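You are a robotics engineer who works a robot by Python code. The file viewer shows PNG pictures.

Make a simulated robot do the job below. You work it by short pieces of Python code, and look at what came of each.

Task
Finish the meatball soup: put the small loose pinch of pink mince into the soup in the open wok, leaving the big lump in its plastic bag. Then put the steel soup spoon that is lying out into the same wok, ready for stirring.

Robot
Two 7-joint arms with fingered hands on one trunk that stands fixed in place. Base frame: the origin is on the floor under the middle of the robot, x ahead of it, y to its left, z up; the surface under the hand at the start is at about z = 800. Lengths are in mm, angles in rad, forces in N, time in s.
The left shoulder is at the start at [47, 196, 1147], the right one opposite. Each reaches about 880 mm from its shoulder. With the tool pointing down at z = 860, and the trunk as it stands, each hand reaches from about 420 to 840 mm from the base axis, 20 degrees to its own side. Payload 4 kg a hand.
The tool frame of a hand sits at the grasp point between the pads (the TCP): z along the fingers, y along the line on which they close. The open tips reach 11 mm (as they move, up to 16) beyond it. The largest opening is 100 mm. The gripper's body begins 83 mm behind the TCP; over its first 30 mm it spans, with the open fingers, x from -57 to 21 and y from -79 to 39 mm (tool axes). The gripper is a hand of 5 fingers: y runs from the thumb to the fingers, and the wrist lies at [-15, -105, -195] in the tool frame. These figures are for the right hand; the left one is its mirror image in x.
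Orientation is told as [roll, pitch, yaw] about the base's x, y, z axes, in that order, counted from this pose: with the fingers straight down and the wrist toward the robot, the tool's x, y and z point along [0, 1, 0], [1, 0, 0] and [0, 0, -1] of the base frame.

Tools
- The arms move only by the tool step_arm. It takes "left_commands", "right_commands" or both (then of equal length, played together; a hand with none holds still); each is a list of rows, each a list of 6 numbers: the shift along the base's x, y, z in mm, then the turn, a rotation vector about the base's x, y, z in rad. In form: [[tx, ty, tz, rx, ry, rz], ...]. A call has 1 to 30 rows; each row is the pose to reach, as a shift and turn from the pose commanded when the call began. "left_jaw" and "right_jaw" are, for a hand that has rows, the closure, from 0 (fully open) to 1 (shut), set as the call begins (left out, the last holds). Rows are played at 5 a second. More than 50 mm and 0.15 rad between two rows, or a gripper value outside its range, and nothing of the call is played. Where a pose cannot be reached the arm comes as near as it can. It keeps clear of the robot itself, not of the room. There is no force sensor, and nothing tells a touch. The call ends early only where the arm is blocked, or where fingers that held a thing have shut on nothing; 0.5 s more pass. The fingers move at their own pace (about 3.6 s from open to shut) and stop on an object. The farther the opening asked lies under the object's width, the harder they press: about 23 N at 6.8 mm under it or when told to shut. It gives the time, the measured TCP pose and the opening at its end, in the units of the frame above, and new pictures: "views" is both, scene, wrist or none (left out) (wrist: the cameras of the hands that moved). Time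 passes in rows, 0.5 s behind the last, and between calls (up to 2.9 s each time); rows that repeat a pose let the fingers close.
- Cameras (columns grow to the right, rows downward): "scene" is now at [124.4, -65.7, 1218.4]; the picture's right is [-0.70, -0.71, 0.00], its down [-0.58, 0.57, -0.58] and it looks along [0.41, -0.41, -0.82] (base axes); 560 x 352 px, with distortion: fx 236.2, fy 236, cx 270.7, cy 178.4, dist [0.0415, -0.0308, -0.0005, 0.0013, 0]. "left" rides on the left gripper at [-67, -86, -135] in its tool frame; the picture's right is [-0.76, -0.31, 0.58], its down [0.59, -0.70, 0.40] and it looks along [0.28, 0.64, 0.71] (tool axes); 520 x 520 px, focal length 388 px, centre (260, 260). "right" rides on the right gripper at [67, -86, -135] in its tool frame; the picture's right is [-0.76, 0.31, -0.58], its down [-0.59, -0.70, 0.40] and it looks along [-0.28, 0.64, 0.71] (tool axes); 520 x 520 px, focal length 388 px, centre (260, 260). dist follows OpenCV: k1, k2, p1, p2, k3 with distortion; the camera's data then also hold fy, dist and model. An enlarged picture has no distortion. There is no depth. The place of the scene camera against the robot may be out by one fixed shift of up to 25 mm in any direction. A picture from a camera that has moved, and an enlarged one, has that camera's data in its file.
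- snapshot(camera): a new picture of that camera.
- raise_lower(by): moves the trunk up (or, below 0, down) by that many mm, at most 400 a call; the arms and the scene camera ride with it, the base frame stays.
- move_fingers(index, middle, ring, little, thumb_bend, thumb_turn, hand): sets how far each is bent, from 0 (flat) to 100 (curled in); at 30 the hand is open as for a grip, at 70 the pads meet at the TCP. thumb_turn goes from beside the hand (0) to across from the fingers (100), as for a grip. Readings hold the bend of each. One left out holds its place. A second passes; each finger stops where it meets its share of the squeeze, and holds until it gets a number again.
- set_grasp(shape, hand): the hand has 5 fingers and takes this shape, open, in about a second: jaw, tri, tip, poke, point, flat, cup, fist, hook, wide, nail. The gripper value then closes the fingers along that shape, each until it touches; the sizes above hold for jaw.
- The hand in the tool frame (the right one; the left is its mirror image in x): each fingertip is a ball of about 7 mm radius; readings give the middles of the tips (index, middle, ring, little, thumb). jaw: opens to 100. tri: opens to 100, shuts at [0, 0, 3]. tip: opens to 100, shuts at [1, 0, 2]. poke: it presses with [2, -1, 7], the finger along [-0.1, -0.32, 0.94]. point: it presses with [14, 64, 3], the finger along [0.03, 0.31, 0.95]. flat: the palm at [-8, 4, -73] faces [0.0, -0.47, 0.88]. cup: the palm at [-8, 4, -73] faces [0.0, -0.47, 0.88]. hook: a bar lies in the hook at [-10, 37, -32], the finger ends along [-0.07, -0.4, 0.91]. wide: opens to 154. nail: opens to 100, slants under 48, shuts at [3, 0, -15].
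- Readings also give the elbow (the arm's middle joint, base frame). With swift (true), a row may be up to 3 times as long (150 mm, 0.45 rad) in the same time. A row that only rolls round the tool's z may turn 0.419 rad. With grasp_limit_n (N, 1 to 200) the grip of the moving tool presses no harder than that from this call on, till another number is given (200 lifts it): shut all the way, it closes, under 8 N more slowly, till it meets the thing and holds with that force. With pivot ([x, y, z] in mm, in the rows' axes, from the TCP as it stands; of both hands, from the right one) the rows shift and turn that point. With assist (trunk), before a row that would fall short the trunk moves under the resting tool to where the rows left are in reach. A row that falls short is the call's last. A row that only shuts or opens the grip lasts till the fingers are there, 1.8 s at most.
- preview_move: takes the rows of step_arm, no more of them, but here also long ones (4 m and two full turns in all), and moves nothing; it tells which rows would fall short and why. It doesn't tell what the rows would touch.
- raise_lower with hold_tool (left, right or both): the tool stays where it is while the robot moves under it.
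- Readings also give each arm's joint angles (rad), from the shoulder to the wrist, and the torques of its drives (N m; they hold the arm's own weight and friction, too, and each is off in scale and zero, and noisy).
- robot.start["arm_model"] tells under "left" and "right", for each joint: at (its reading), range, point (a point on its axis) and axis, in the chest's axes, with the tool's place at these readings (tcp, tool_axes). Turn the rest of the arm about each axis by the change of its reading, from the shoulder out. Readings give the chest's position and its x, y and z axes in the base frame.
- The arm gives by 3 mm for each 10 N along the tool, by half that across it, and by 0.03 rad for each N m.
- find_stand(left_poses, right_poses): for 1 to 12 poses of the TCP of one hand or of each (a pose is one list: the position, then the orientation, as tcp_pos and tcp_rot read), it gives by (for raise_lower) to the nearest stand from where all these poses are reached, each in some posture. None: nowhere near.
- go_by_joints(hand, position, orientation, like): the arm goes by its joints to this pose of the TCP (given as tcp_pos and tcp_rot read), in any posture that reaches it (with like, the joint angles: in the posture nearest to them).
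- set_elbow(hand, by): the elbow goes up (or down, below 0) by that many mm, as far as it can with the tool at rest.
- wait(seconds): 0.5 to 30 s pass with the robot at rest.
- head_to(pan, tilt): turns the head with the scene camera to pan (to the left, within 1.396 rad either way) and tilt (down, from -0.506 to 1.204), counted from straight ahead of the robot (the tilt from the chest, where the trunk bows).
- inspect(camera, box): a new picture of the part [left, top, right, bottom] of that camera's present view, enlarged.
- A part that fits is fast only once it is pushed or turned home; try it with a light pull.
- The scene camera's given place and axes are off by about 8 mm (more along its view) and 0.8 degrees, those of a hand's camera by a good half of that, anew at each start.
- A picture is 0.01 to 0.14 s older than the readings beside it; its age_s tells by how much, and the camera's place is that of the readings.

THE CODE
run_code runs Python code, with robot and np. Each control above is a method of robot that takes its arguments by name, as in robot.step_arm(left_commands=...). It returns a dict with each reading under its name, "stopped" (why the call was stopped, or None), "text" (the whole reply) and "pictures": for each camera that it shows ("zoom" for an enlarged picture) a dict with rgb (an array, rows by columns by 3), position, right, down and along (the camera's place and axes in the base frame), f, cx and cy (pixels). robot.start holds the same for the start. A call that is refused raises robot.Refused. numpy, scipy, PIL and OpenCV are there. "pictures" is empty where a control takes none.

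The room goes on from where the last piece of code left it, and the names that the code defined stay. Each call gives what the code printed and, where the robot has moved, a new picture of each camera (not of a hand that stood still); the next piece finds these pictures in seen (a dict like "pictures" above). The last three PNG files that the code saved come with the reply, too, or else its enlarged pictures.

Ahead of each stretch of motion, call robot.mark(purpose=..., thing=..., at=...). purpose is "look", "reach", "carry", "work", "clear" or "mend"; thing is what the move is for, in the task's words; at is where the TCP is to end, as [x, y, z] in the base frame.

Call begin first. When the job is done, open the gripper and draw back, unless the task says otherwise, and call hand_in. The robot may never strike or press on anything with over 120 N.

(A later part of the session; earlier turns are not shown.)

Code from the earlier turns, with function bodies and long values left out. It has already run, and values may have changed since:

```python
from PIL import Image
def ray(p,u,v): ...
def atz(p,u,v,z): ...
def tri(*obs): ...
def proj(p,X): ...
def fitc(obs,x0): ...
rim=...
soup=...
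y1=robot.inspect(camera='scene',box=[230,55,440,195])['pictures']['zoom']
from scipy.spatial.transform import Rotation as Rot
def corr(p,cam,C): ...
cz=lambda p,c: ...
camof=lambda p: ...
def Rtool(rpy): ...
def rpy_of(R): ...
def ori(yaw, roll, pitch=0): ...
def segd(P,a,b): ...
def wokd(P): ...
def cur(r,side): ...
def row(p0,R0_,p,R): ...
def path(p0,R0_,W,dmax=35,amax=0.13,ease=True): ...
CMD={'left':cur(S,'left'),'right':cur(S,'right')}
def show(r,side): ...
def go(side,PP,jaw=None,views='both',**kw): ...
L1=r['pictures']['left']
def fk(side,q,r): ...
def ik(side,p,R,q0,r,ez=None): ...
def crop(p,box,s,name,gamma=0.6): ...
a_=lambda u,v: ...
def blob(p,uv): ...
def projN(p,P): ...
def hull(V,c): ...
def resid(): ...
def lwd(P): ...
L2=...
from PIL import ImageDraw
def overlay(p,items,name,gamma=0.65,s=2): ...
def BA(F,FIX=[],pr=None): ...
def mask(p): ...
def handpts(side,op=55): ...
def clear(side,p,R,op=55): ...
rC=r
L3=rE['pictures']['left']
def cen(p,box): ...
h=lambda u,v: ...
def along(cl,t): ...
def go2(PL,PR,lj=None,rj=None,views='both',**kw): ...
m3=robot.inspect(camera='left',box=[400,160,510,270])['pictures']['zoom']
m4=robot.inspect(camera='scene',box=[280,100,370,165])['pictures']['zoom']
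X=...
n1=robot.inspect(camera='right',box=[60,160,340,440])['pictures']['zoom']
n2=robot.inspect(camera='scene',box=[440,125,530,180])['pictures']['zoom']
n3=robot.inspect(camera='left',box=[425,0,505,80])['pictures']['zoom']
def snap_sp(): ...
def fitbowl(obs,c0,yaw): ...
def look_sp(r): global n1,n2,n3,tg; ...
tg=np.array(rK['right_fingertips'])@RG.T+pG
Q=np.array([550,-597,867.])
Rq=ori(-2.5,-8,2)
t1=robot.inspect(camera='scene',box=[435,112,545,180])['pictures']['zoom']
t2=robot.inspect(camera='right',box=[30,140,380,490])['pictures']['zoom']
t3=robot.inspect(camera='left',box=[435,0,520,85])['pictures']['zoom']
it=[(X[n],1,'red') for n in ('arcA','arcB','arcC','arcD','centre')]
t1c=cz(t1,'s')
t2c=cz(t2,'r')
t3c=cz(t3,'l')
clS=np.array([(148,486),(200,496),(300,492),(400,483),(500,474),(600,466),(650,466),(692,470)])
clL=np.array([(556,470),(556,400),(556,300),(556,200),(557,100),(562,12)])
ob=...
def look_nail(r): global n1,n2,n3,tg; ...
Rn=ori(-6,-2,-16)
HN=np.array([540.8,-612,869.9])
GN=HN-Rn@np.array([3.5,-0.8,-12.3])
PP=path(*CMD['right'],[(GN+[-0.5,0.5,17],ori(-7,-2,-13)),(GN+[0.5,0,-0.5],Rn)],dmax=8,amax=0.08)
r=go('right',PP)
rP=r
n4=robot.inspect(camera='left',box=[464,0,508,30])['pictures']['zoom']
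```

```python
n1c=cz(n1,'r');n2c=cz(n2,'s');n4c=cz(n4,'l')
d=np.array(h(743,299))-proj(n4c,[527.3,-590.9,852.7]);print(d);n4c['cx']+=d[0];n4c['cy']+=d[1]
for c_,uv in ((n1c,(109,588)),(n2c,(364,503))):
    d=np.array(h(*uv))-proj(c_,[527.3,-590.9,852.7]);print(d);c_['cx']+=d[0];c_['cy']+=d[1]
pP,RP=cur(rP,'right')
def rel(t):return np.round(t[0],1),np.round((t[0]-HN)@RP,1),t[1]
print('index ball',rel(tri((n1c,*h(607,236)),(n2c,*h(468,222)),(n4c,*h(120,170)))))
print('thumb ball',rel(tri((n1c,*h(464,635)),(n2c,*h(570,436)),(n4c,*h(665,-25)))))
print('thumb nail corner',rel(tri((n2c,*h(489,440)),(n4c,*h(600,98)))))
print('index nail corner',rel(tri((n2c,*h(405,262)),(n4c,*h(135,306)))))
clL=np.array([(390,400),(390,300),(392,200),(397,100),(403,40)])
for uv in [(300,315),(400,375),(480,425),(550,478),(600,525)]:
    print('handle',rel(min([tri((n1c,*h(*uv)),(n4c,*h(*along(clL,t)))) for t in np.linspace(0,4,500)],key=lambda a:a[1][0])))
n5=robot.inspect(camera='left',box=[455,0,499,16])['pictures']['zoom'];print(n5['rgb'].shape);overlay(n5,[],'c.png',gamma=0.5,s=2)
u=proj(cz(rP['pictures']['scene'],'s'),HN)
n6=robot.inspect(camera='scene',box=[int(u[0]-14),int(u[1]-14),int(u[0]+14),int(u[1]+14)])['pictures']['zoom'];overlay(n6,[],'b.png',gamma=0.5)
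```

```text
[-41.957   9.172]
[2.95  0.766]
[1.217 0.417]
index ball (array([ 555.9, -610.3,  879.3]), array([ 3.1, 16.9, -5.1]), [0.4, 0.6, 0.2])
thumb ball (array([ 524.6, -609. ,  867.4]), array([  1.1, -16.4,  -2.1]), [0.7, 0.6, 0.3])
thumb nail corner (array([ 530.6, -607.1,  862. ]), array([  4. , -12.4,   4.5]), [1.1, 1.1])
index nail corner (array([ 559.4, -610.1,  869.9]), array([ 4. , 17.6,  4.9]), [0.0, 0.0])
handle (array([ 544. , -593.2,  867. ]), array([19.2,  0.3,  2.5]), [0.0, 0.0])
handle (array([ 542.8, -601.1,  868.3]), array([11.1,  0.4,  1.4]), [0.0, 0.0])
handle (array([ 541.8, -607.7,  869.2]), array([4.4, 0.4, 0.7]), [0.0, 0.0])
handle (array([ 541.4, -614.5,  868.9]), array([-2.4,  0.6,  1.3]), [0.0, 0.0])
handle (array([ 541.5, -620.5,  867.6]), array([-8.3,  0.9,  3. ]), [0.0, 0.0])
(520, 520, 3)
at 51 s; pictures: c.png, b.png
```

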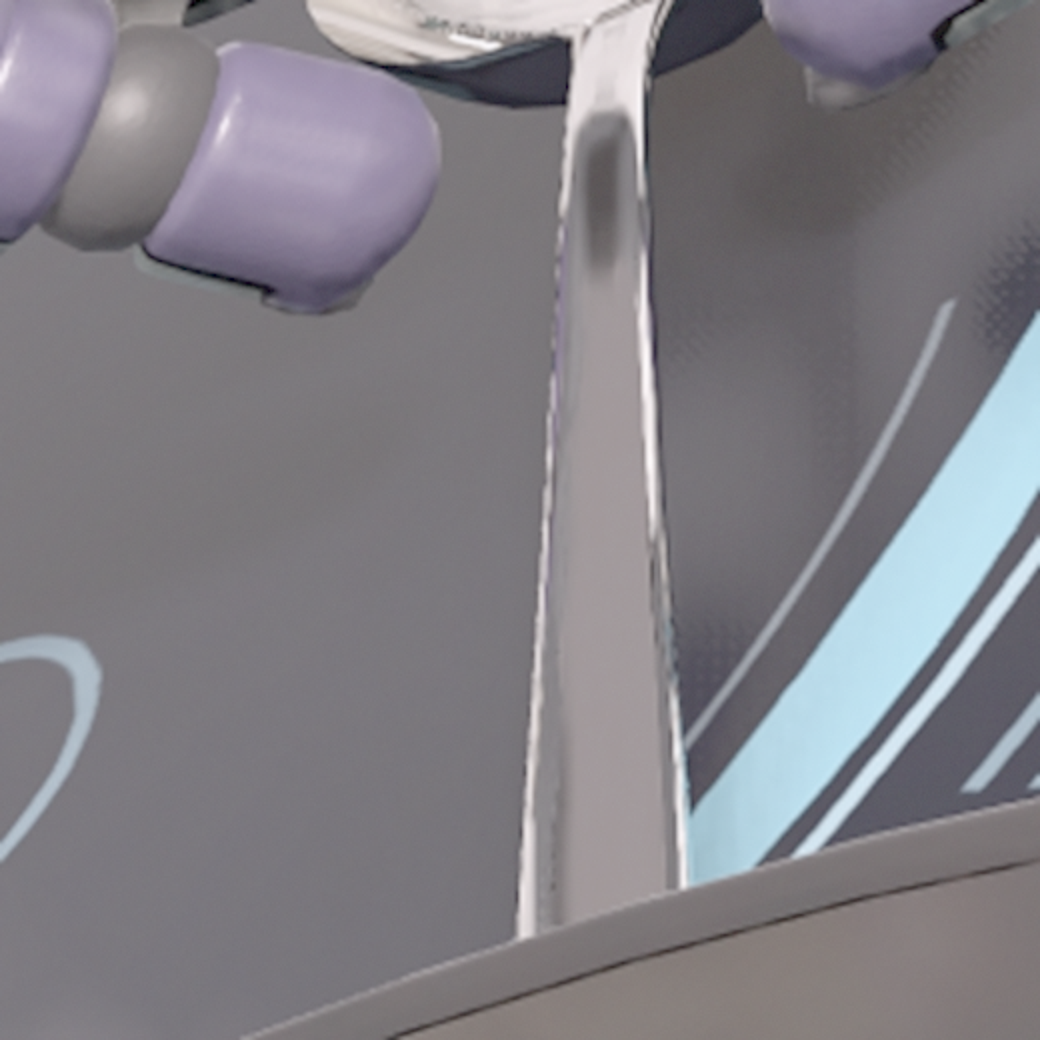

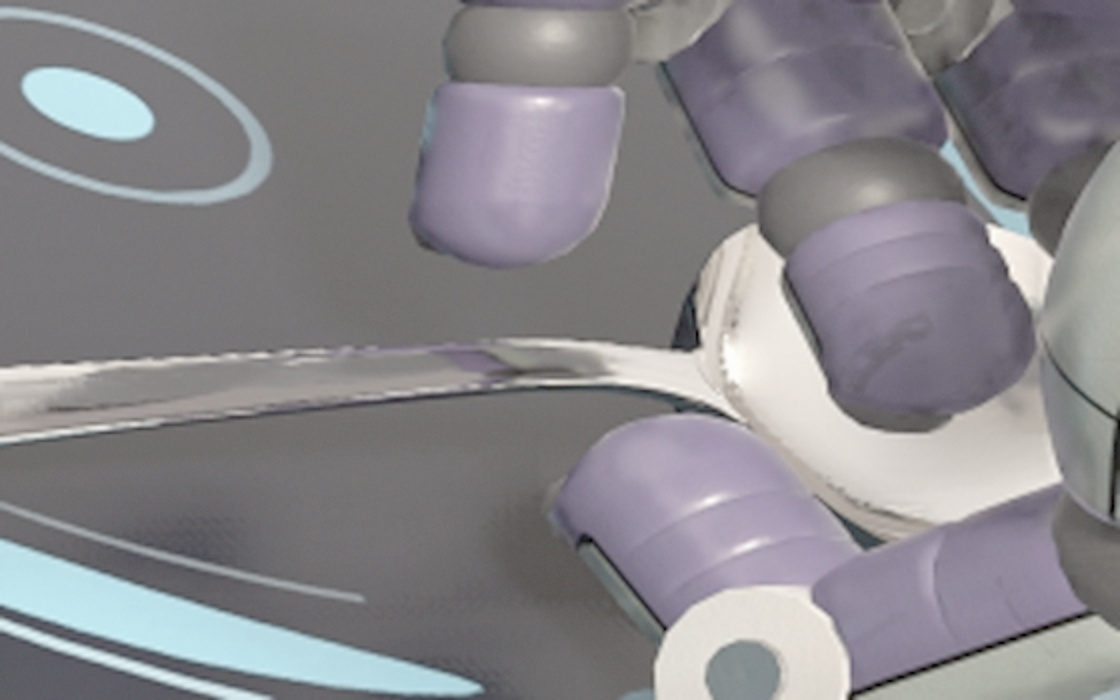

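```python
GNc=CMD['right'][0].copy()
r=go('right',[(GNc,Rn)]*4,jaw=1.0,grasp_limit_n=5)
rQ=r
look_nail(r)
n4=robot.inspect(camera='left',box=[460,0,504,30])['pictures']['zoom'];overlay(n4,[],'c.png',gamma=0.6)
```

```text
stopped None t 53.1
tcp_pos [543.3, -616.9, 861.3]
tcp_rot [-0.035, -0.278, -0.112]
width 0.0
bend [79.0, 98.0, 99.0, 100.0, 48.0, 100.0]
fingertips [[5.3, 4.5, -17.2], [-8.6, -16.7, -43.0], [-22.4, -18.7, -49.2], [-31.7, -18.0, -58.8], [2.8, -8.1, -14.9]]
elbow [115.0, -535.9, 1164.5]
joint angles [-0.834, 1.73, 0.393, 1.37, 1.862, -0.148, -0.117]
joint torques [10.01, 11.26, 8.85, -0.57, 0.12, 0.92, 0.31]
chest [26.3, -0.4, 1148.6]
[[ 543.622 -611.     878.886]
 [ 531.897 -612.277  873.302]]
at 53 s; pictures: scene, right, a.png, b.png, c.png
```

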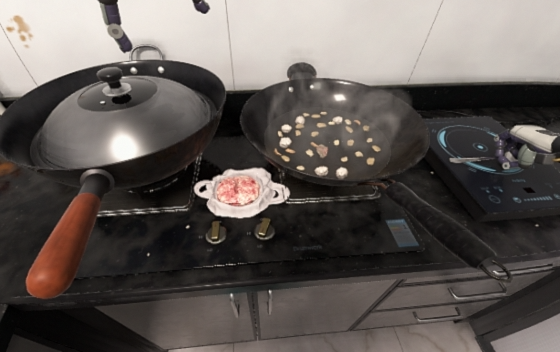

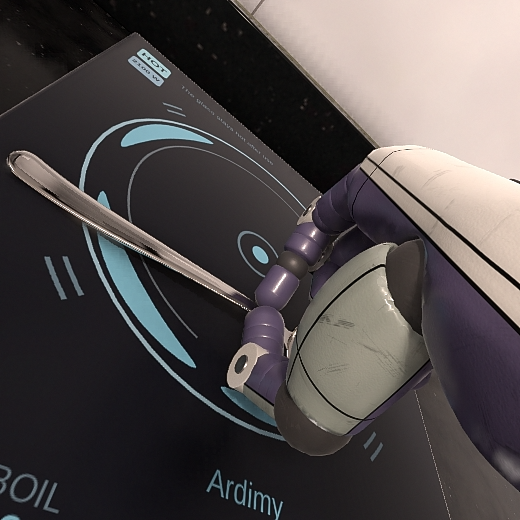

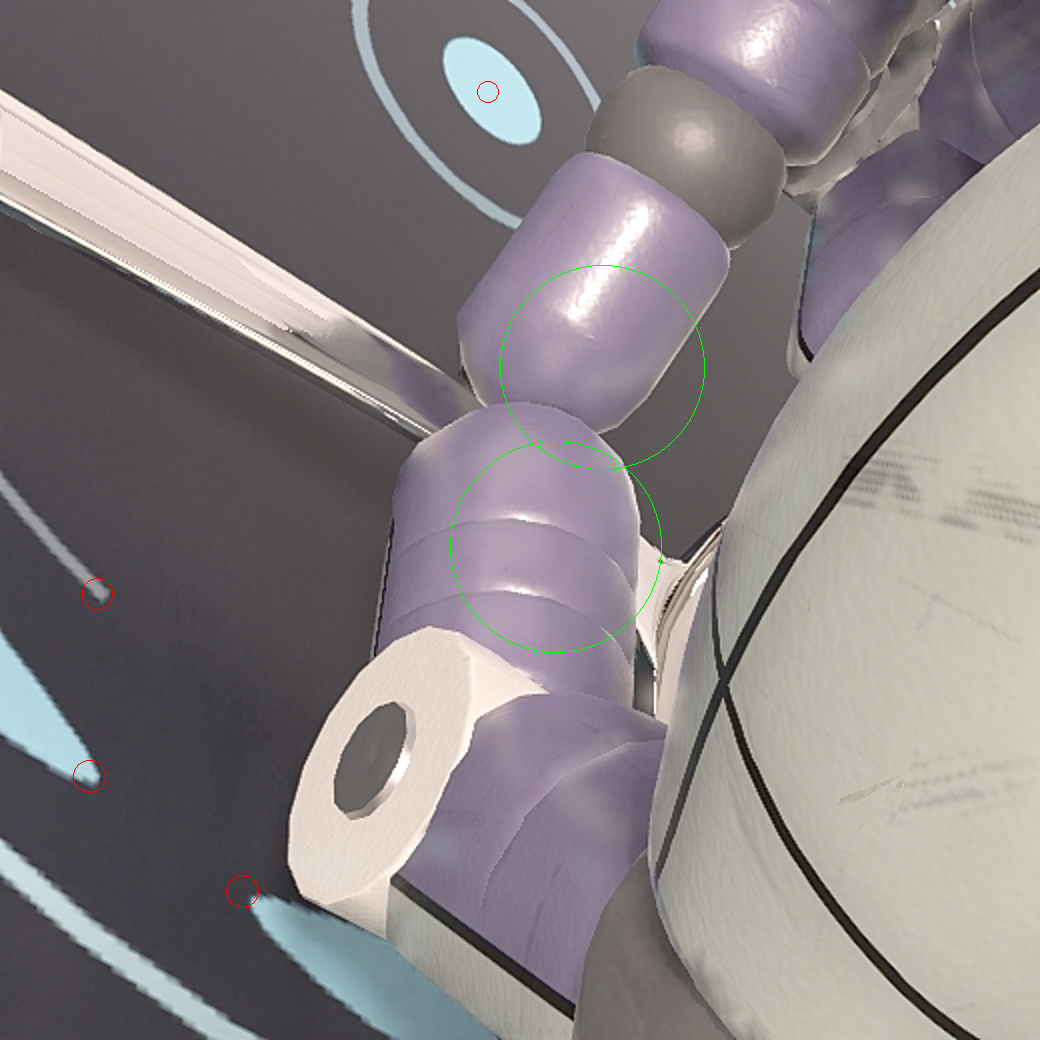

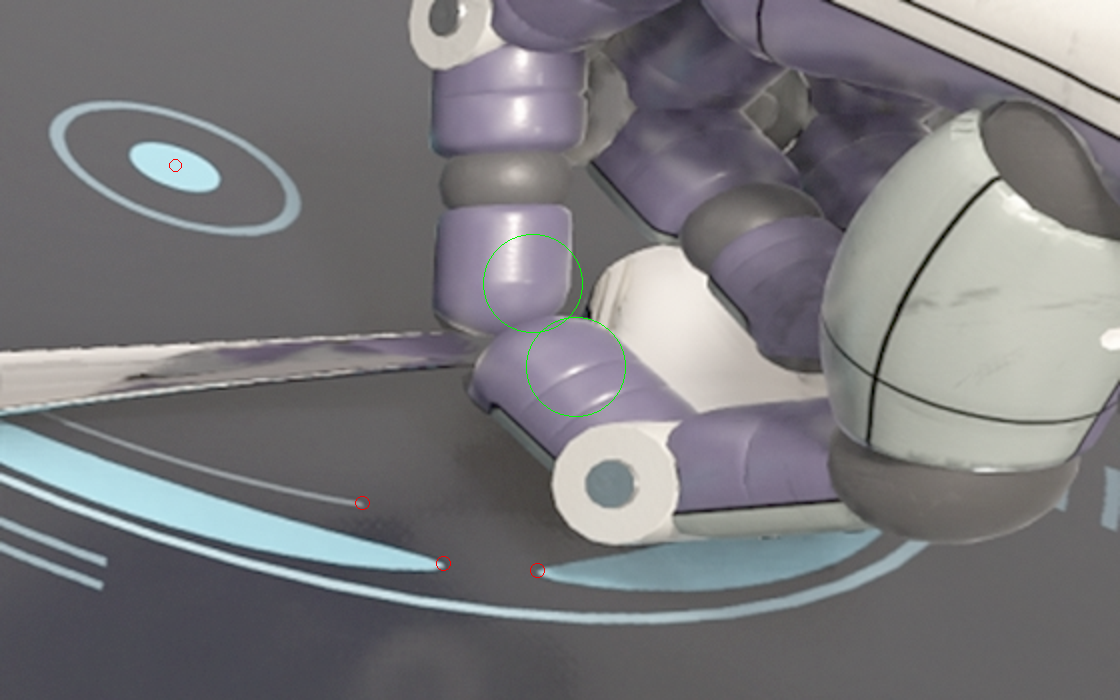

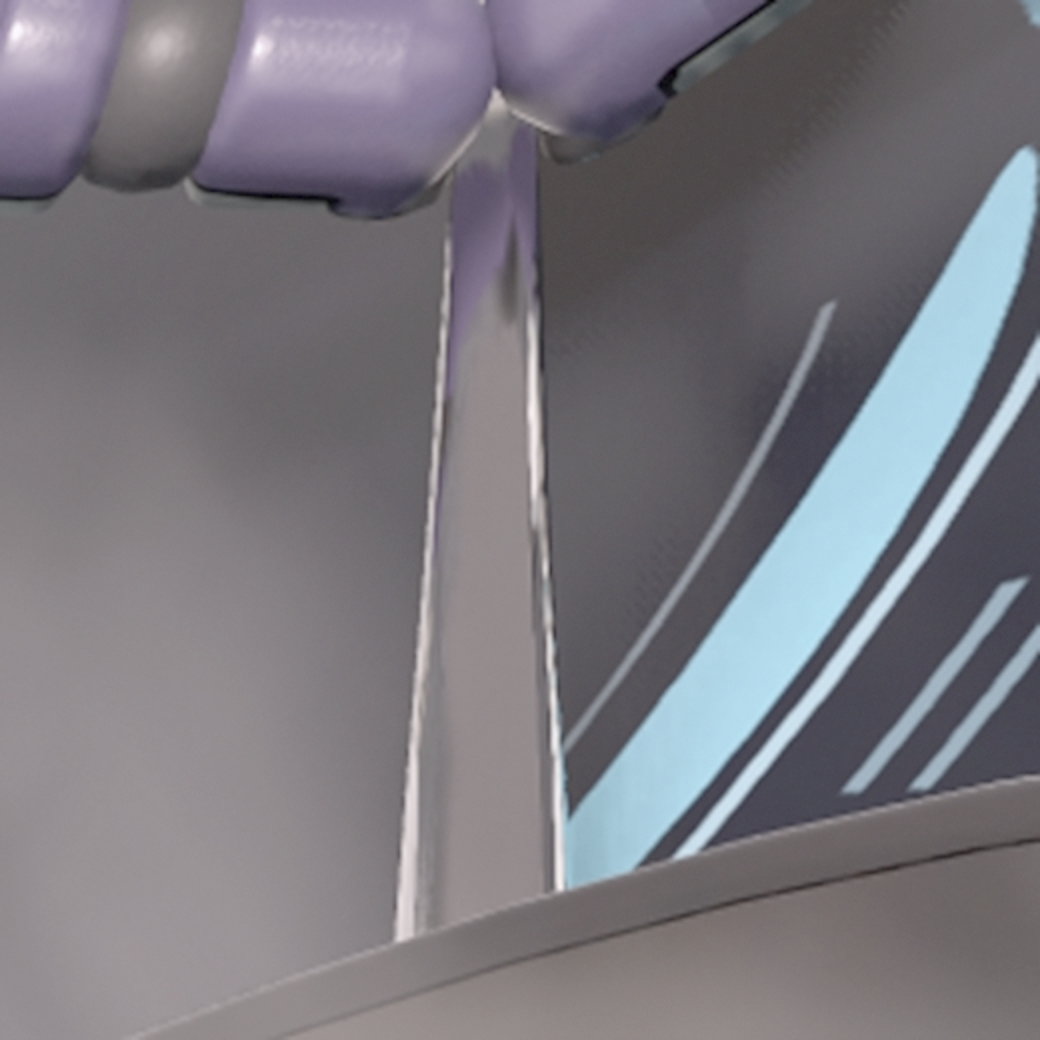

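```python
robot.mark(purpose='carry',thing='steel soup spoon',at=[560,-100,905])
r=go('right',[(GNc+[0,0,dz],Rn) for dz in (4,10,16)])
rR=r
t1=robot.inspect(camera='scene',box=[440,125,545,185])['pictures']['zoom'];overlay(t1,[],'b.png',gamma=0.75)
n4=robot.inspect(camera='left',box=[460,0,504,30])['pictures']['zoom'];overlay(n4,[],'c.png',gamma=0.6)
```

```text
stopped None t 54.2
tcp_pos [544.2, -615.1, 875.0]
tcp_rot [-0.035, -0.276, -0.112]
width 0.0
bend [79.0, 100.0, 100.0, 100.0, 48.0, 100.0]
fingertips [[5.3, 4.5, -17.2], [-7.2, -15.0, -47.8], [-22.8, -18.5, -51.7], [-32.4, -17.3, -61.2], [2.8, -8.1, -14.9]]
elbow [108.7, -534.8, 1169.8]
joint angles [-0.742, 1.714, 0.351, 1.386, 1.787, -0.195, -0.061]
joint torques [10.51, 13.5, 10.07, -0.8, 0.29, 1.26, 0.29]
chest [26.4, -0.6, 1148.6]
at 54 s; pictures: scene, right, b.png, c.png
```

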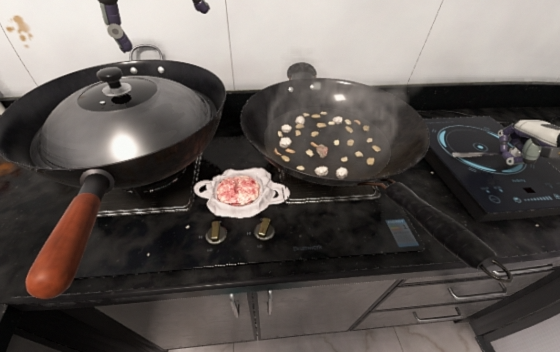

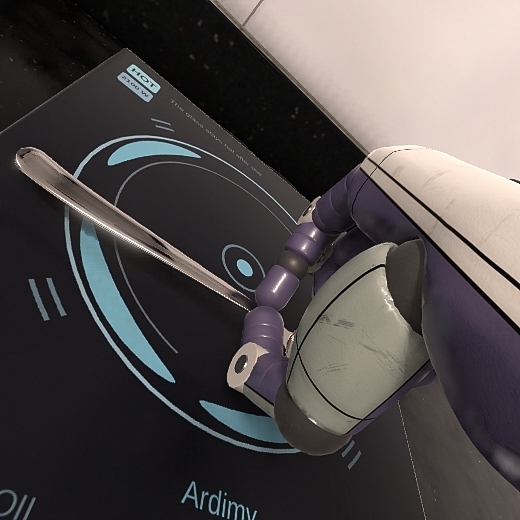

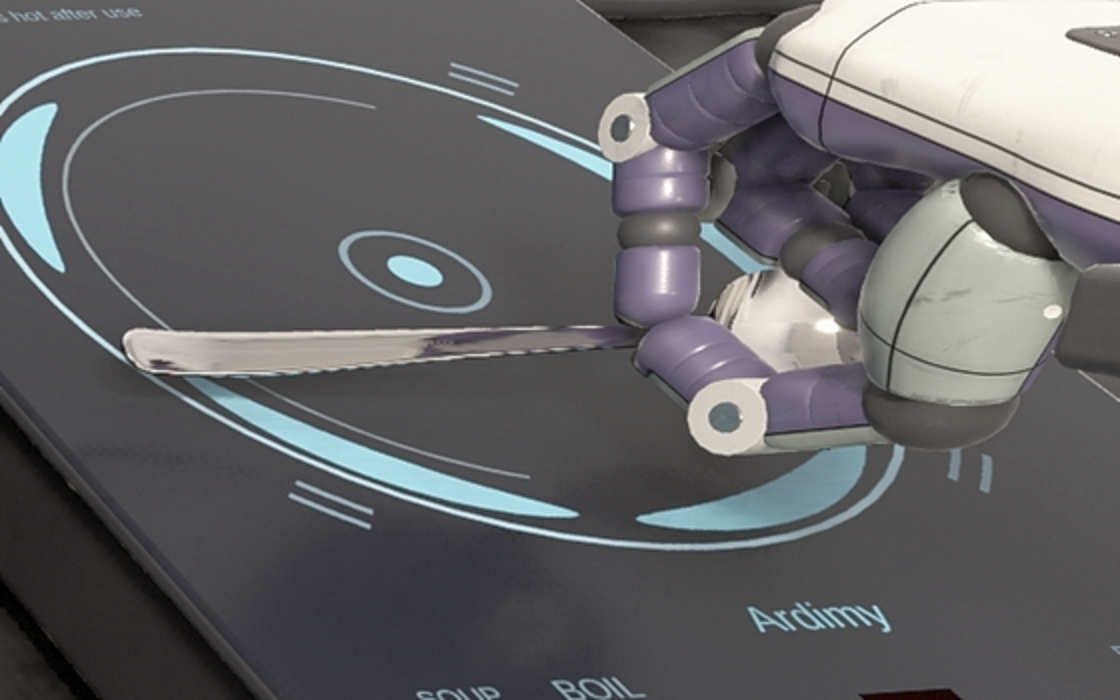

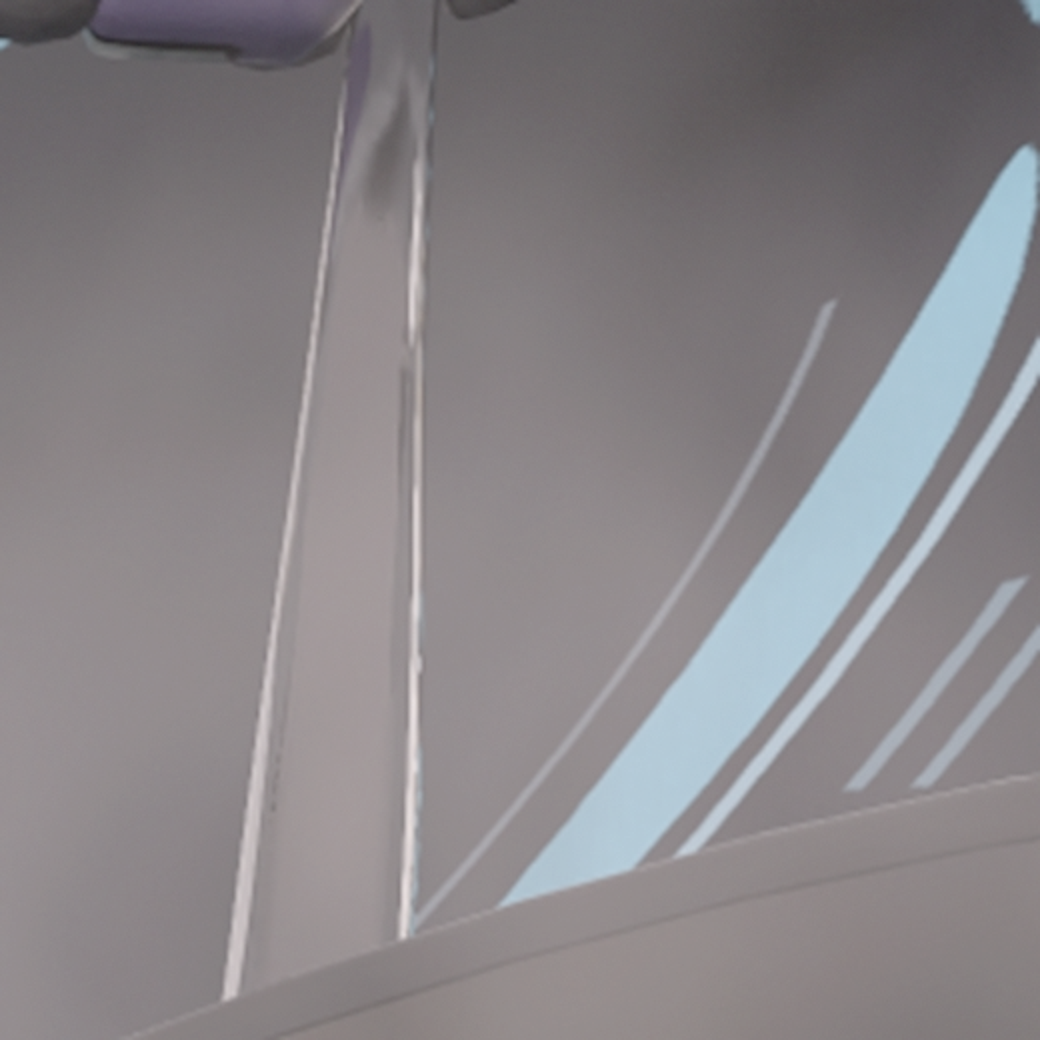

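```python
rim2=[(cz(p,camof(p)),u,v) for p,u,v in rim+[(y1,45,160),(y1,230,56),(y1,517,205),(y1,400,88),(y1,300,312),(y1,100,243)]]
RIM=fitc(rim2,[650,-200,930,200])[0];SOUP=fitc([(cz(p,camof(p)),u,v) for p,u,v in soup+[(y1,105,200),(y1,421,240),(y1,235,130)]]+[(cz(L3,'l'),430,59),(cz(L3,'l'),300,96),(cz(L3,'l'),205,172),(cz(L3,'l'),117,430),(cz(L3,'l'),515,69)],[650,-200,880,140]);print(RIM,SOUP)
print('pinch',tri((cz(m3,'l'),246,268),(cz(m4,'s'),266,273)))
def rings(p,prof_,name,c=RIM[:2],gamma=0.45,s=2):
    im=Image.fromarray((255*(np.asarray(p['rgb'])/255.)**gamma).astype('uint8'));im=im.resize((im.width*s,im.height*s),Image.BICUBIC);d=ImageDraw.Draw(im)
    for (R_,z),col in zip(prof_,['red','lime','cyan','yellow','magenta','white','orange']):
        for a in np.linspace(0,2*np.pi,90):
            P=np.array([c[0]+R_*np.cos(a),c[1]+R_*np.sin(a),z])
            if (P-p['position'])@p['along']>20:
                u=(proj(p,P)+0.5)*s;d.ellipse([u[0]-1,u[1]-1,u[0]+1,u[1]+1],fill=col)
    im.save(name)
pf=[(208,951),(183,915),(155,883),(110,862),(60,852)]
rings(cz(L1,'l'),pf,'a.png');rings(cz(L2,'l'),pf,'b.png');rings(cz(rC['pictures']['left'],'l'),pf,'c.png')
```

```text
[ 625.432 -198.16   952.201  208.623] (array([ 629.348, -200.203,  884.43 ,  155.915]), array([ 0.9, -1.1, -6. , -1. ,  1.3, -0.3, -1. ,  3.4,  4.4, -2.8, -4.6,
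        5.3,  2.9, -5.6,  0.2,  0.6, -1. ,  1.9,  0. ,  1.8, -1.7,  2.4]))
pinch (array([ 601.176, -188.787,  869.17 ]), [1.7, 1.7])
at 54 s; pictures: a.png, b.png, c.png
```

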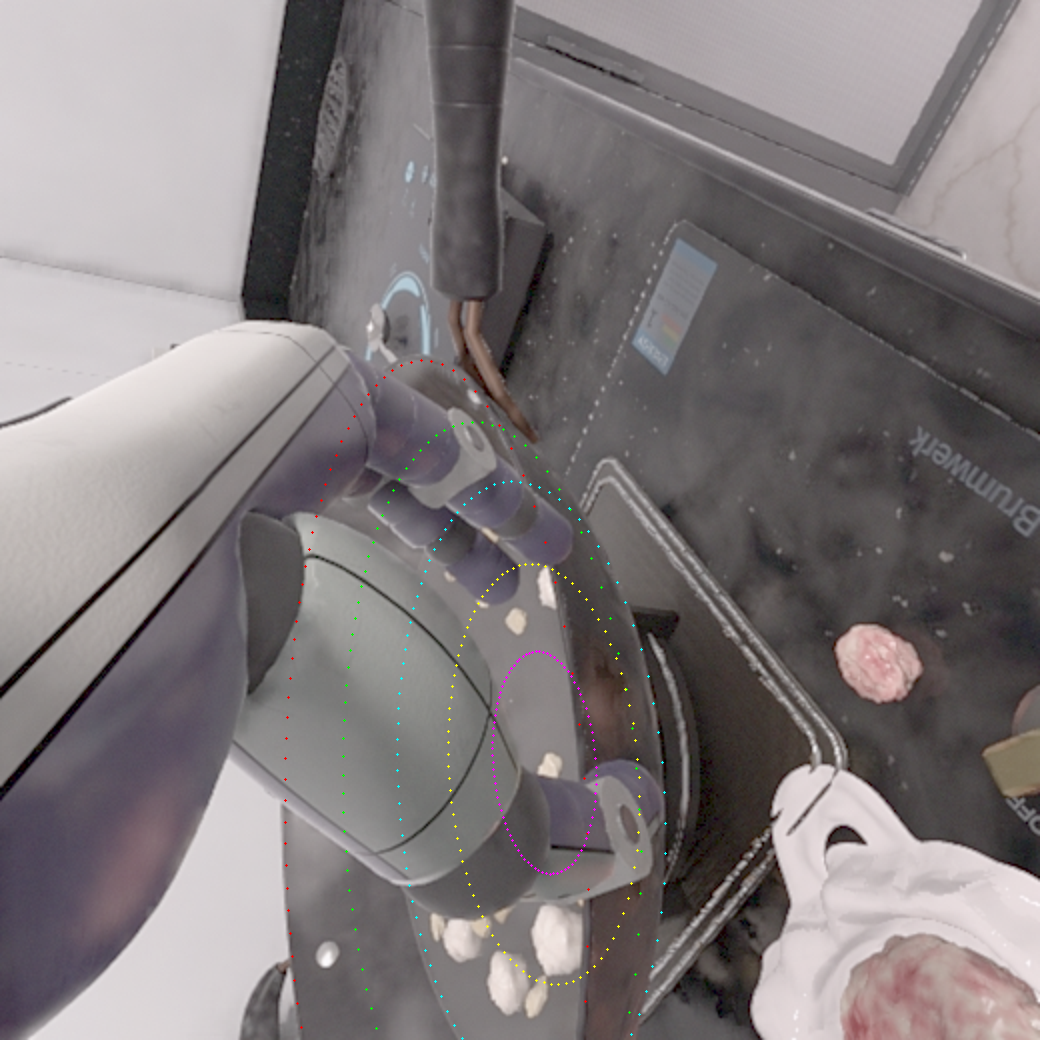

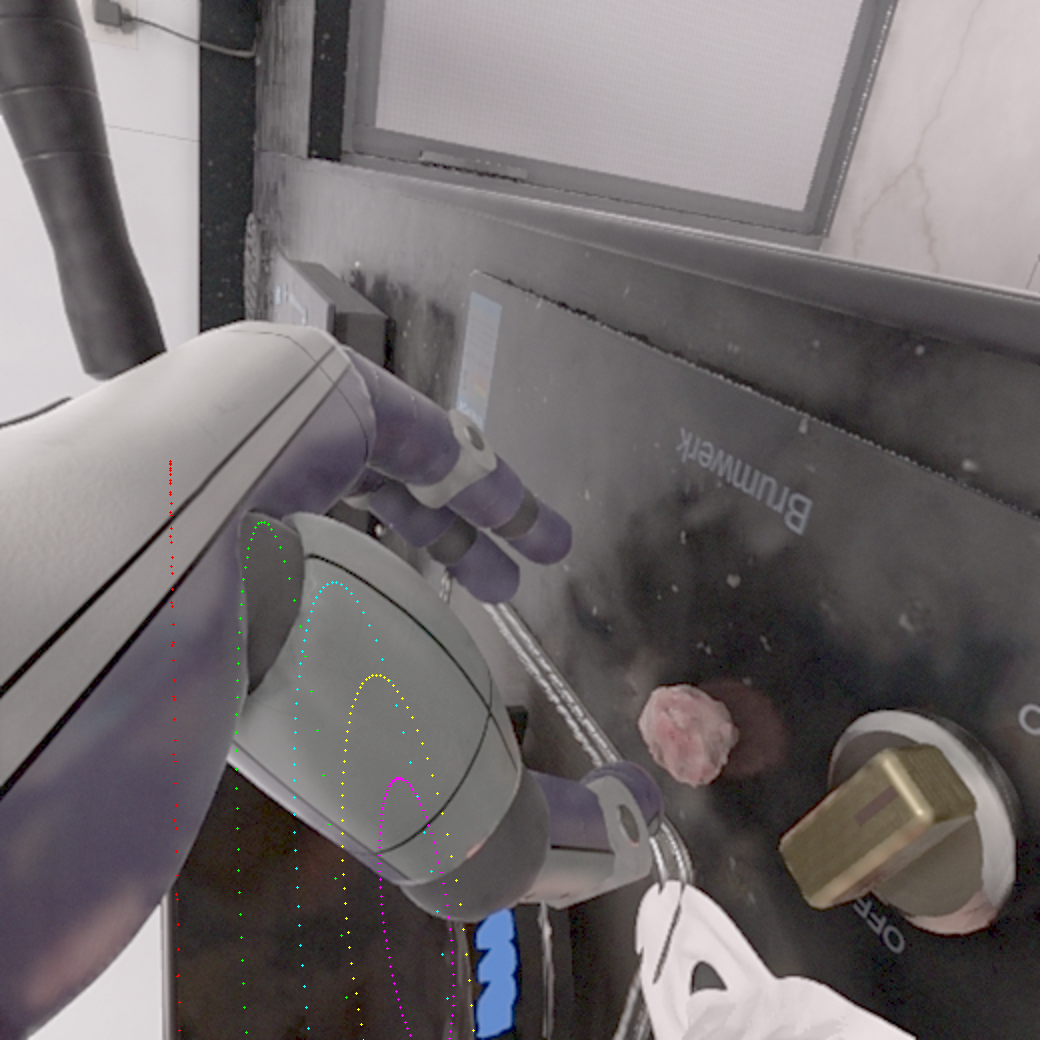

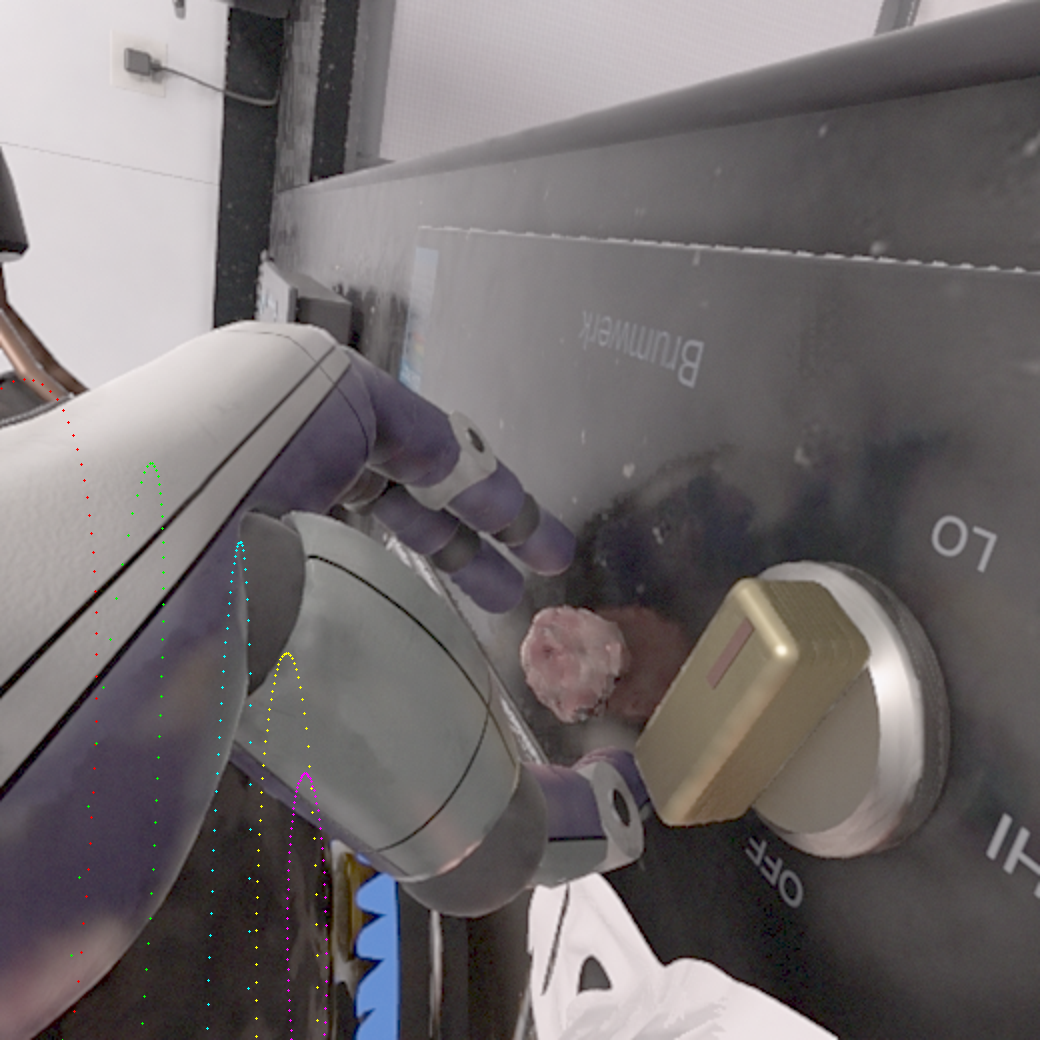

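```python
WC=np.array([626.5,-199.]);prof=np.array([[0,857],[70,857],[110,864],[156,884],[183,915],[207,952]])
y1c=cz(y1,'s')
pcs=[(160,182),(144,196),(157,217),(137,241),(158,257),(170,238),(197,281),(219,243),(232,222),(232,196),(189,192),(194,175),(249,288),(299,293),(306,260),(286,217),(320,217),(342,247),(371,265)]
PC=np.array([atz(y1c,u,v,885) for u,v in pcs])
for yaw in range(0,91,6):
    u=np.array([-np.sin(np.radians(yaw)),np.cos(np.radians(yaw))])
    print(yaw,np.round(np.sort(segd(PC[:,:2],WC+65*u,WC+105*u))[:3]),round(np.linalg.norm(WC+66*u-[600,-189])))
pQ,RQ=cur(rQ,'right');pR,RR=cur(rR,'right')
e_=tri((cz(rR['pictures']['right'],'r'),17,154),(cz(t1,'s'),*h(123,345)));print(e_,(e_[0]-pR)@RR,(np.array([555.5,-500,856.9])-pQ)@RQ)
Rsp=Rot.from_euler('xyz',np.radians([0,-18,-6.5])).as_matrix()
SPF=np.array([(0,4),(10,1.5),(25,0),(50,3),(113,15.5),(140,3),(148,.7),(155,0),(163,1.2),(170,5),(175,10),(178,14)])
SPl=np.c_[np.zeros(len(SPF)),113-SPF[:,0],SPF[:,1]-17]
gt=(np.array([540.8,-612,869.5])-pQ)@RQ
Rts=RQ.T@Rsp
a=Rts@SPl[0];b=(e_[0]-pR)@RR-gt;print(a,b)
dR=Rot.align_vectors([b/np.linalg.norm(b)],[a/np.linalg.norm(a)])[0];print(np.degrees(dR.as_rotvec()));Rts=dR.as_matrix()@Rts
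SPt=SPl@Rts.T+gt;print(gt)
def place(yaw,al,Rend=201,zend=947):
    Rw=Rot.from_euler('xyz',np.radians([al,0,yaw])).as_matrix();R=Rw@Rts.T
    u=np.array([-np.sin(np.radians(yaw)),np.cos(np.radians(yaw))])
    return np.r_[WC+Rend*u,zend]-R@SPt[0],R
for al in (29,31,33):
    p,R=place(54,al);P=SPt@R.T+p;print(al,np.round(p),np.degrees(rpy_of(R)),np.round(P[:,2]),np.round(wokd(P),1))
```

```text
0 [ 6. 31. 34.] 62
6 [ 4. 30. 36.] 59
12 [15. 19. 32.] 56
18 [ 8. 26. 29.] 53
24 [ 2. 26. 28.] 50
30 [13. 19. 24.] 48
36 [11. 24. 26.] 45
42 [ 4. 29. 31.] 43
48 [ 4. 25. 31.] 41
54 [11. 25. 34.] 39
60 [18. 27. 30.] 38
66 [18. 25. 38.] 38
72 [14. 32. 43.] 38
78 [18. 34. 39.] 38
84 [25. 27. 33.] 39
90 [19. 25. 38.] 41
(array([ 561.18 , -501.34 ,  869.418]), [0.4, 0.4]) [115.102   2.48    2.478] [117.598  -2.113  -0.143]
[113.381   0.627   9.074] [110.82    3.145  11.351]
[-0.097 -1.272  1.298]
[ 4.282 -0.665 -8.873]
29 [ 549. -142.  894.] [28.339  1.256 56.269] [947. 940. 931. 922. 902. 878. 872. 868. 866. 865. 867. 869.] [ 2.3  4.8 10.5 23.6 40.  19.4 14.6 11.4  8.5  8.5 10.4 12.5]
31 [ 547. -141.  890.] [30.338  1.176 56.312] [947. 940. 931. 920. 899. 874. 868. 864. 861. 860. 862. 864.] [ 2.3  4.5  9.7 21.9 36.2 14.8  9.8  6.6  3.6  3.3  5.   6.9]
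33 [ 546. -140.  887.] [32.336  1.095 56.351] [947. 939. 930. 919. 895. 870. 864. 859. 856. 855. 857. 858.] [ 2.3  4.1  8.8 20.2 32.4 10.3  5.   1.6  1.1  1.7  0.3  1.4]
at 54 s; pictures: none, as the robot has not moved
```

```python
YW=62;uu=np.array([-np.sin(np.radians(YW)),np.cos(np.radians(YW)),0])
pF,RF=place(YW,31)
def sp(yaw,al,lean=0): return Rot.from_euler('xyz',np.radians([al,lean,yaw])).as_matrix()@Rts.T
pH=pF-10*uu+[0,0,20]
W=[([548,-603,935],sp(-6,1,-16)),([558,-545,988],sp(0,1,-12)),([575,-410,1000],sp(22,2,-5)),([578,-260,988],sp(47,8,0)),([566,-175,950],sp(60,21,0)),(pH,RF)]
PP=path(*CMD['right'],W,dmax=23,amax=0.075);print(len(PP),pF)
def handpts(side,op=20):
    pts=[(3,6,-15,8),(3,-8,-15,8),(5,-35,-18,11),(3,30,-40,11),(0,-45,-50,14),(0,-45,-90,22)]
    for x in (-10,-28,-45): pts+=[(x,25,-42,10),(x,0,-33,9)]
    for x in (9,-11,-28,-46): pts+=[(x,28,-83,12),(x,-40,-100,12)]
    return np.array(pts+[(-15,-55,-130,42),(-15,-105,-195,50),(67,-86,-135,25)],float)
q=np.array(rR['right_joint angles'])
for p,R in PP:
    q,e=ik('right',p,R,q,rR);o=fk('right',q,rR)[2];c=clear('right',p,R)
    print(np.round(p),'spoon',round(wokd(SPt@R.T+p).min()),'hand',round(c['wok']),round(c['h']),np.round(o[3]),np.round(q,1))
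print(robot.preview_move(right_commands=[row(*CMD['right'],*w) for w in PP[:30]])['text'])
```

```text
28 [ 539.954 -152.494  890.112]
[ 545. -616.  882.] spoon 125 hand 156 252 [ 107. -535. 1165.] [-0.7  1.7  0.4  1.4  1.8 -0.2 -0.1]
[ 546. -613.  899.] spoon 114 hand 160 255 [ 102. -536. 1164.] [-0.7  1.7  0.4  1.4  1.8 -0.3 -0.1]
[ 547. -609.  920.] spoon 100 hand 166 258 [  97. -537. 1164.] [-0.6  1.7  0.4  1.4  1.8 -0.4 -0.1]
[ 549. -600.  940.] spoon 86 hand 171 259 [  95. -537. 1166.] [-0.6  1.7  0.4  1.4  1.8 -0.5 -0.1]
[ 551. -587.  958.] spoon 72 hand 174 257 [  97. -537. 1171.] [-0.5  1.7  0.4  1.4  1.8 -0.6 -0.1]
[ 554. -570.  973.] spoon 59 hand 164 252 [ 100. -535. 1179.] [-0.5  1.7  0.5  1.5  1.7 -0.6 -0.1]
[ 557. -551.  985.] spoon 48 hand 148 246 [ 104. -534. 1188.] [-0.5  1.7  0.5  1.5  1.7 -0.6 -0.1]
[ 560. -530.  994.] spoon 44 hand 131 240 [ 111. -531. 1197.] [-0.5  1.8  0.5  1.5  1.8 -0.7 -0.1]
[ 564. -509.  999.] spoon 43 hand 114 234 [ 119. -528. 1206.] [-0.5  1.8  0.5  1.5  1.9 -0.7 -0.1]
[ 567. -487. 1001.] spoon 43 hand 97 226 [ 128. -524. 1214.] [-0.5  1.8  0.5  1.5  1.9 -0.7 -0.2]
[ 569. -465. 1002.] spoon 46 hand 81 217 [ 138. -520. 1221.] [-0.6  1.9  0.5  1.5  2.  -0.7 -0.2]
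[ 572. -442. 1002.] spoon 48 hand 67 209 [ 148. -516. 1228.] [-0.6  1.9  0.6  1.5  2.  -0.7 -0.3]
[ 574. -420. 1000.] spoon 56 hand 58 200 [ 159. -510. 1233.] [-0.7  1.9  0.6  1.5  2.1 -0.7 -0.3]
[ 576. -397.  999.] spoon 44 hand 54 189 [ 171. -505. 1238.] [-0.7  2.   0.6  1.5  2.1 -0.7 -0.3]
[ 577. -375.  999.] spoon 37 hand 53 175 [ 182. -499. 1241.] [-0.7  2.   0.7  1.5  2.2 -0.8 -0.4]
[ 578. -353.  998.] spoon 38 hand 55 161 [ 194. -492. 1244.] [-0.8  2.   0.7  1.5  2.2 -0.8 -0.4]
[ 579. -331.  997.] spoon 48 hand 62 149 [ 206. -485. 1246.] [-0.8  2.1  0.7  1.5  2.3 -0.8 -0.5]
[ 579. -309.  995.] spoon 64 hand 72 137 [ 218. -478. 1247.] [-0.8  2.1  0.8  1.5  2.3 -0.8 -0.5]
[ 579. -287.  992.] spoon 83 hand 84 127 [ 231. -469. 1247.] [-0.9  2.2  0.8  1.5  2.3 -0.8 -0.6]
[ 578. -265.  989.] spoon 88 hand 96 117 [ 244. -460. 1247.] [-0.9  2.2  0.8  1.5  2.4 -0.9 -0.6]
[ 577. -242.  984.] spoon 82 hand 107 110 [ 258. -450. 1244.] [-1.   2.2  0.9  1.5  2.4 -0.9 -0.6]
[ 576. -220.  978.] spoon 74 hand 115 104 [ 273. -440. 1238.] [-1.   2.3  0.9  1.4  2.5 -0.9 -0.7]
[ 573. -200.  969.] spoon 65 hand 116 100 [ 286. -429. 1230.] [-1.1  2.3  0.9  1.4  2.5 -1.  -0.7]
[ 569. -183.  958.] spoon 55 hand 107 97 [ 298. -420. 1220.] [-1.1  2.4  1.   1.4  2.6 -1.  -0.8]
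[ 564. -171.  945.] spoon 44 hand 93 93 [ 309. -407. 1218.] [-1.2  2.4  0.9  1.3  2.7 -1.  -0.8]
[ 557. -163.  929.] spoon 34 hand 73 89 [ 320. -392. 1219.] [-1.2  2.5  0.8  1.3  2.8 -1.  -0.9]
[ 551. -159.  916.] spoon 26 hand 57 87 [ 321. -392. 1219.] [-1.2  2.5  0.8  1.3  2.9 -1.  -0.9]
[ 549. -157.  910.] spoon 22 hand 50 86 [ 321. -392. 1218.] [-1.2  2.5  0.8  1.3  2.9 -1.  -0.9]
right hand would fall short: row 27, 28 (row 27: joint 1, 5 at its end (1 is at the shoulder); short by 7.0 mm and 0.035 rad; another posture of the arm reaches the last pose; with assist the robot looks for a place from which the rows are in reach)
right fingertips at the last pose, as now bent (base frame): [[554.0, -154.0, 928.0], [569.0, -184.0, 948.0], [582.0, -194.0, 945.0], [594.0, -197.0, 948.0], [549.0, -167.0, 926.0]]
at 54 s; pictures: scene
```

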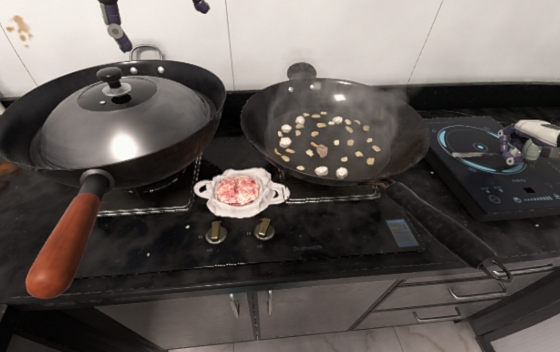

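```python
def plan(YW,lean=0):
    uu=np.array([-np.sin(np.radians(YW)),np.cos(np.radians(YW)),0])
    RF=sp(YW,31,lean);pF=np.r_[WC+201*uu[:2],947]-RF@SPt[0]
    pH=pF-10*uu+[0,0,20]
    W=[([548,-603,935],sp(-6,1,-16)),([558,-545,988],sp(-2,1,-13)),([578,-400,1000],sp(YW*0.3,2,(lean-16)/2)),([pF[0]+28,pF[1]-115,988],sp(YW*0.75,8,lean)),(pF+[15,-32,60],sp(YW*0.96,21,lean)),(pH,RF)]
    return uu,pF,RF,path(*CMD['right'],W,dmax=24.5,amax=0.075)
for YW in (12,33,45,56):
  for lean in (0,-8):
    uu,pF,RF,PP=plan(YW,lean)
    q=np.array(rR['right_joint angles'])
    for p,R in PP+[(pF,RF)]: q,e=ik('right',p,R,q,rR)
    print(YW,lean,len(PP),np.round(pF),np.round(q,2),np.round(fk('right',q,rR)[2][3]),robot.preview_move(right_commands=[row(*CMD['right'],*w) for w in (PP+[(pF-[0,0,5],RF)])[-30:]])['text'][:130])
```

```text
12 0 28 [ 606. -103.  890.] [-1.15  2.45  0.78  1.62  2.19 -0.22  0.37] [ 316. -398. 1217.] every row is in reach
right fingertips at the last pose, as now bent (base frame): [[612.0, -106.0, 903.0], [599.0, -136.0, 923.0]
12 -8 28 [ 614. -101.  891.] [-1.15  2.45  0.73  1.66  1.94 -0.04  0.56] [ 314. -401. 1217.] every row is in reach
right fingertips at the last pose, as now bent (base frame): [[617.0, -105.0, 904.0], [602.0, -136.0, 921.0]
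33 0 27 [ 573. -116.  890.] [-1.15  2.45  0.75  1.52  2.86 -0.51 -0.55] [ 315. -400. 1216.] every row is in reach
right fingertips at the last pose, as now bent (base frame): [[580.0, -117.0, 903.0], [579.0, -150.0, 923.0]
33 -8 28 [ 580. -112.  891.] [-1.15  2.4   0.78  1.6   2.86 -0.37 -0.63] [ 305. -414. 1213.] right hand would fall short: row 28, 29 (row 28: joint 1, 5 at its end (1 is at the shoulder); short by 5.0 mm and 0.017 rad; anot
45 0 27 [ 557. -129.  890.] [-1.15  2.45  0.76  1.47  2.86 -0.68 -0.71] [ 315. -400. 1216.] right hand would fall short: row 28 (row 28: joint 1, 5 at its end (1 is at the shoulder); short by 26.0 mm and 0.0 rad; another p
45 -8 27 [ 563. -124.  891.] [-1.15  2.39  0.79  1.56  2.86 -0.57 -0.78] [ 303. -416. 1213.] right hand would fall short: row 26, 27, 28 (row 26: joint 1, 5 at its end (1 is at the shoulder); short by 7.0 mm and 0.035 rad; 
56 0 27 [ 545. -144.  890.] [-1.15  2.46  0.75  1.42  2.86 -0.85 -0.85] [ 318. -397. 1217.] right hand would fall short: row 27, 28 (row 27: joint 1, 5 at its end (1 is at the shoulder); short by 8.0 mm and 0.035 rad; anot
56 -8 27 [ 550. -137.  891.] [-1.15  2.4   0.79  1.5   2.86 -0.75 -0.92] [ 305. -413. 1213.] right hand would fall short: row 26, 27, 28 (row 26: joint 1, 5 at its end (1 is at the shoulder); short by 17.0 mm and 0.07 rad;
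at 54 s; pictures: scene
```

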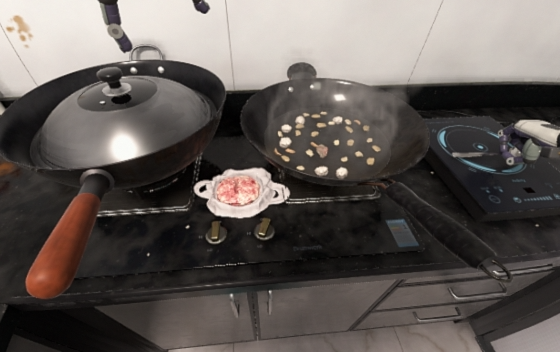

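```python
uu,pF,RF,PP=plan(13,1)
t=robot.preview_move(right_commands=[row(*CMD['right'],*w) for w in (PP+[(pF-[0,0,8],RF)])[-30:]])['text'];print(t[:60],len(PP))
assert 'every row is in reach' in t
robot.mark(purpose='carry',thing='steel soup spoon',at=pF.tolist())
r=go('right',PP);rS=r
def look_wok(r):
    global a1,a2,a3
    p,R=cur(r,'right');P=SPt@R.T+p;print(np.round(P[[0,4,8,11]],1),np.round(wokd(P),1))
    a1=robot.inspect(camera='scene',box=[232,85,352,175])['pictures']['zoom']
    a2=robot.inspect(camera='left',box=[360,190,520,350])['pictures']['zoom']
    it=[(q,1,'lime') for q in P]
    overlay(cz(a1,'s'),it,'a.png',gamma=0.6);overlay(cz(a2,'l'),it,'b.png',gamma=0.6)
look_wok(r)
```

```text
every row is in reach
right fingertips at the last pose, as  28
stopped None t 60.4
tcp_pos [604.3, -113.4, 912.0]
tcp_rot [0.526, 0.034, 0.264]
width 0.0
bend [80.0, 100.0, 100.0, 100.0, 98.0, 100.0]
fingertips [[6.2, 3.3, -17.2], [-7.2, -15.0, -47.8], [-23.3, -19.5, -52.8], [-32.4, -17.3, -61.2], [3.5, -7.0, -15.5]]
elbow [302.5, -414.3, 1210.0]
joint angles [-1.164, 2.375, 0.892, 1.634, 2.065, -0.351, 0.443]
joint torques [19.09, 3.15, 9.92, -0.79, 0.27, 1.0, 0.3]
chest [27.7, 0.4, 1147.5]
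[[ 581.8  -12.9  968.5]
 [ 604.  -113.5  920.6]
 [ 611.4 -148.3  882.7]
 [ 615.8 -167.3  886. ]] [22.7 24.2 29.5 43.3 59.4 38.1 32.9 28.7 25.7 25.4 27.1 29. ]
at 61 s; pictures: scene, right, a.png, b.png
```

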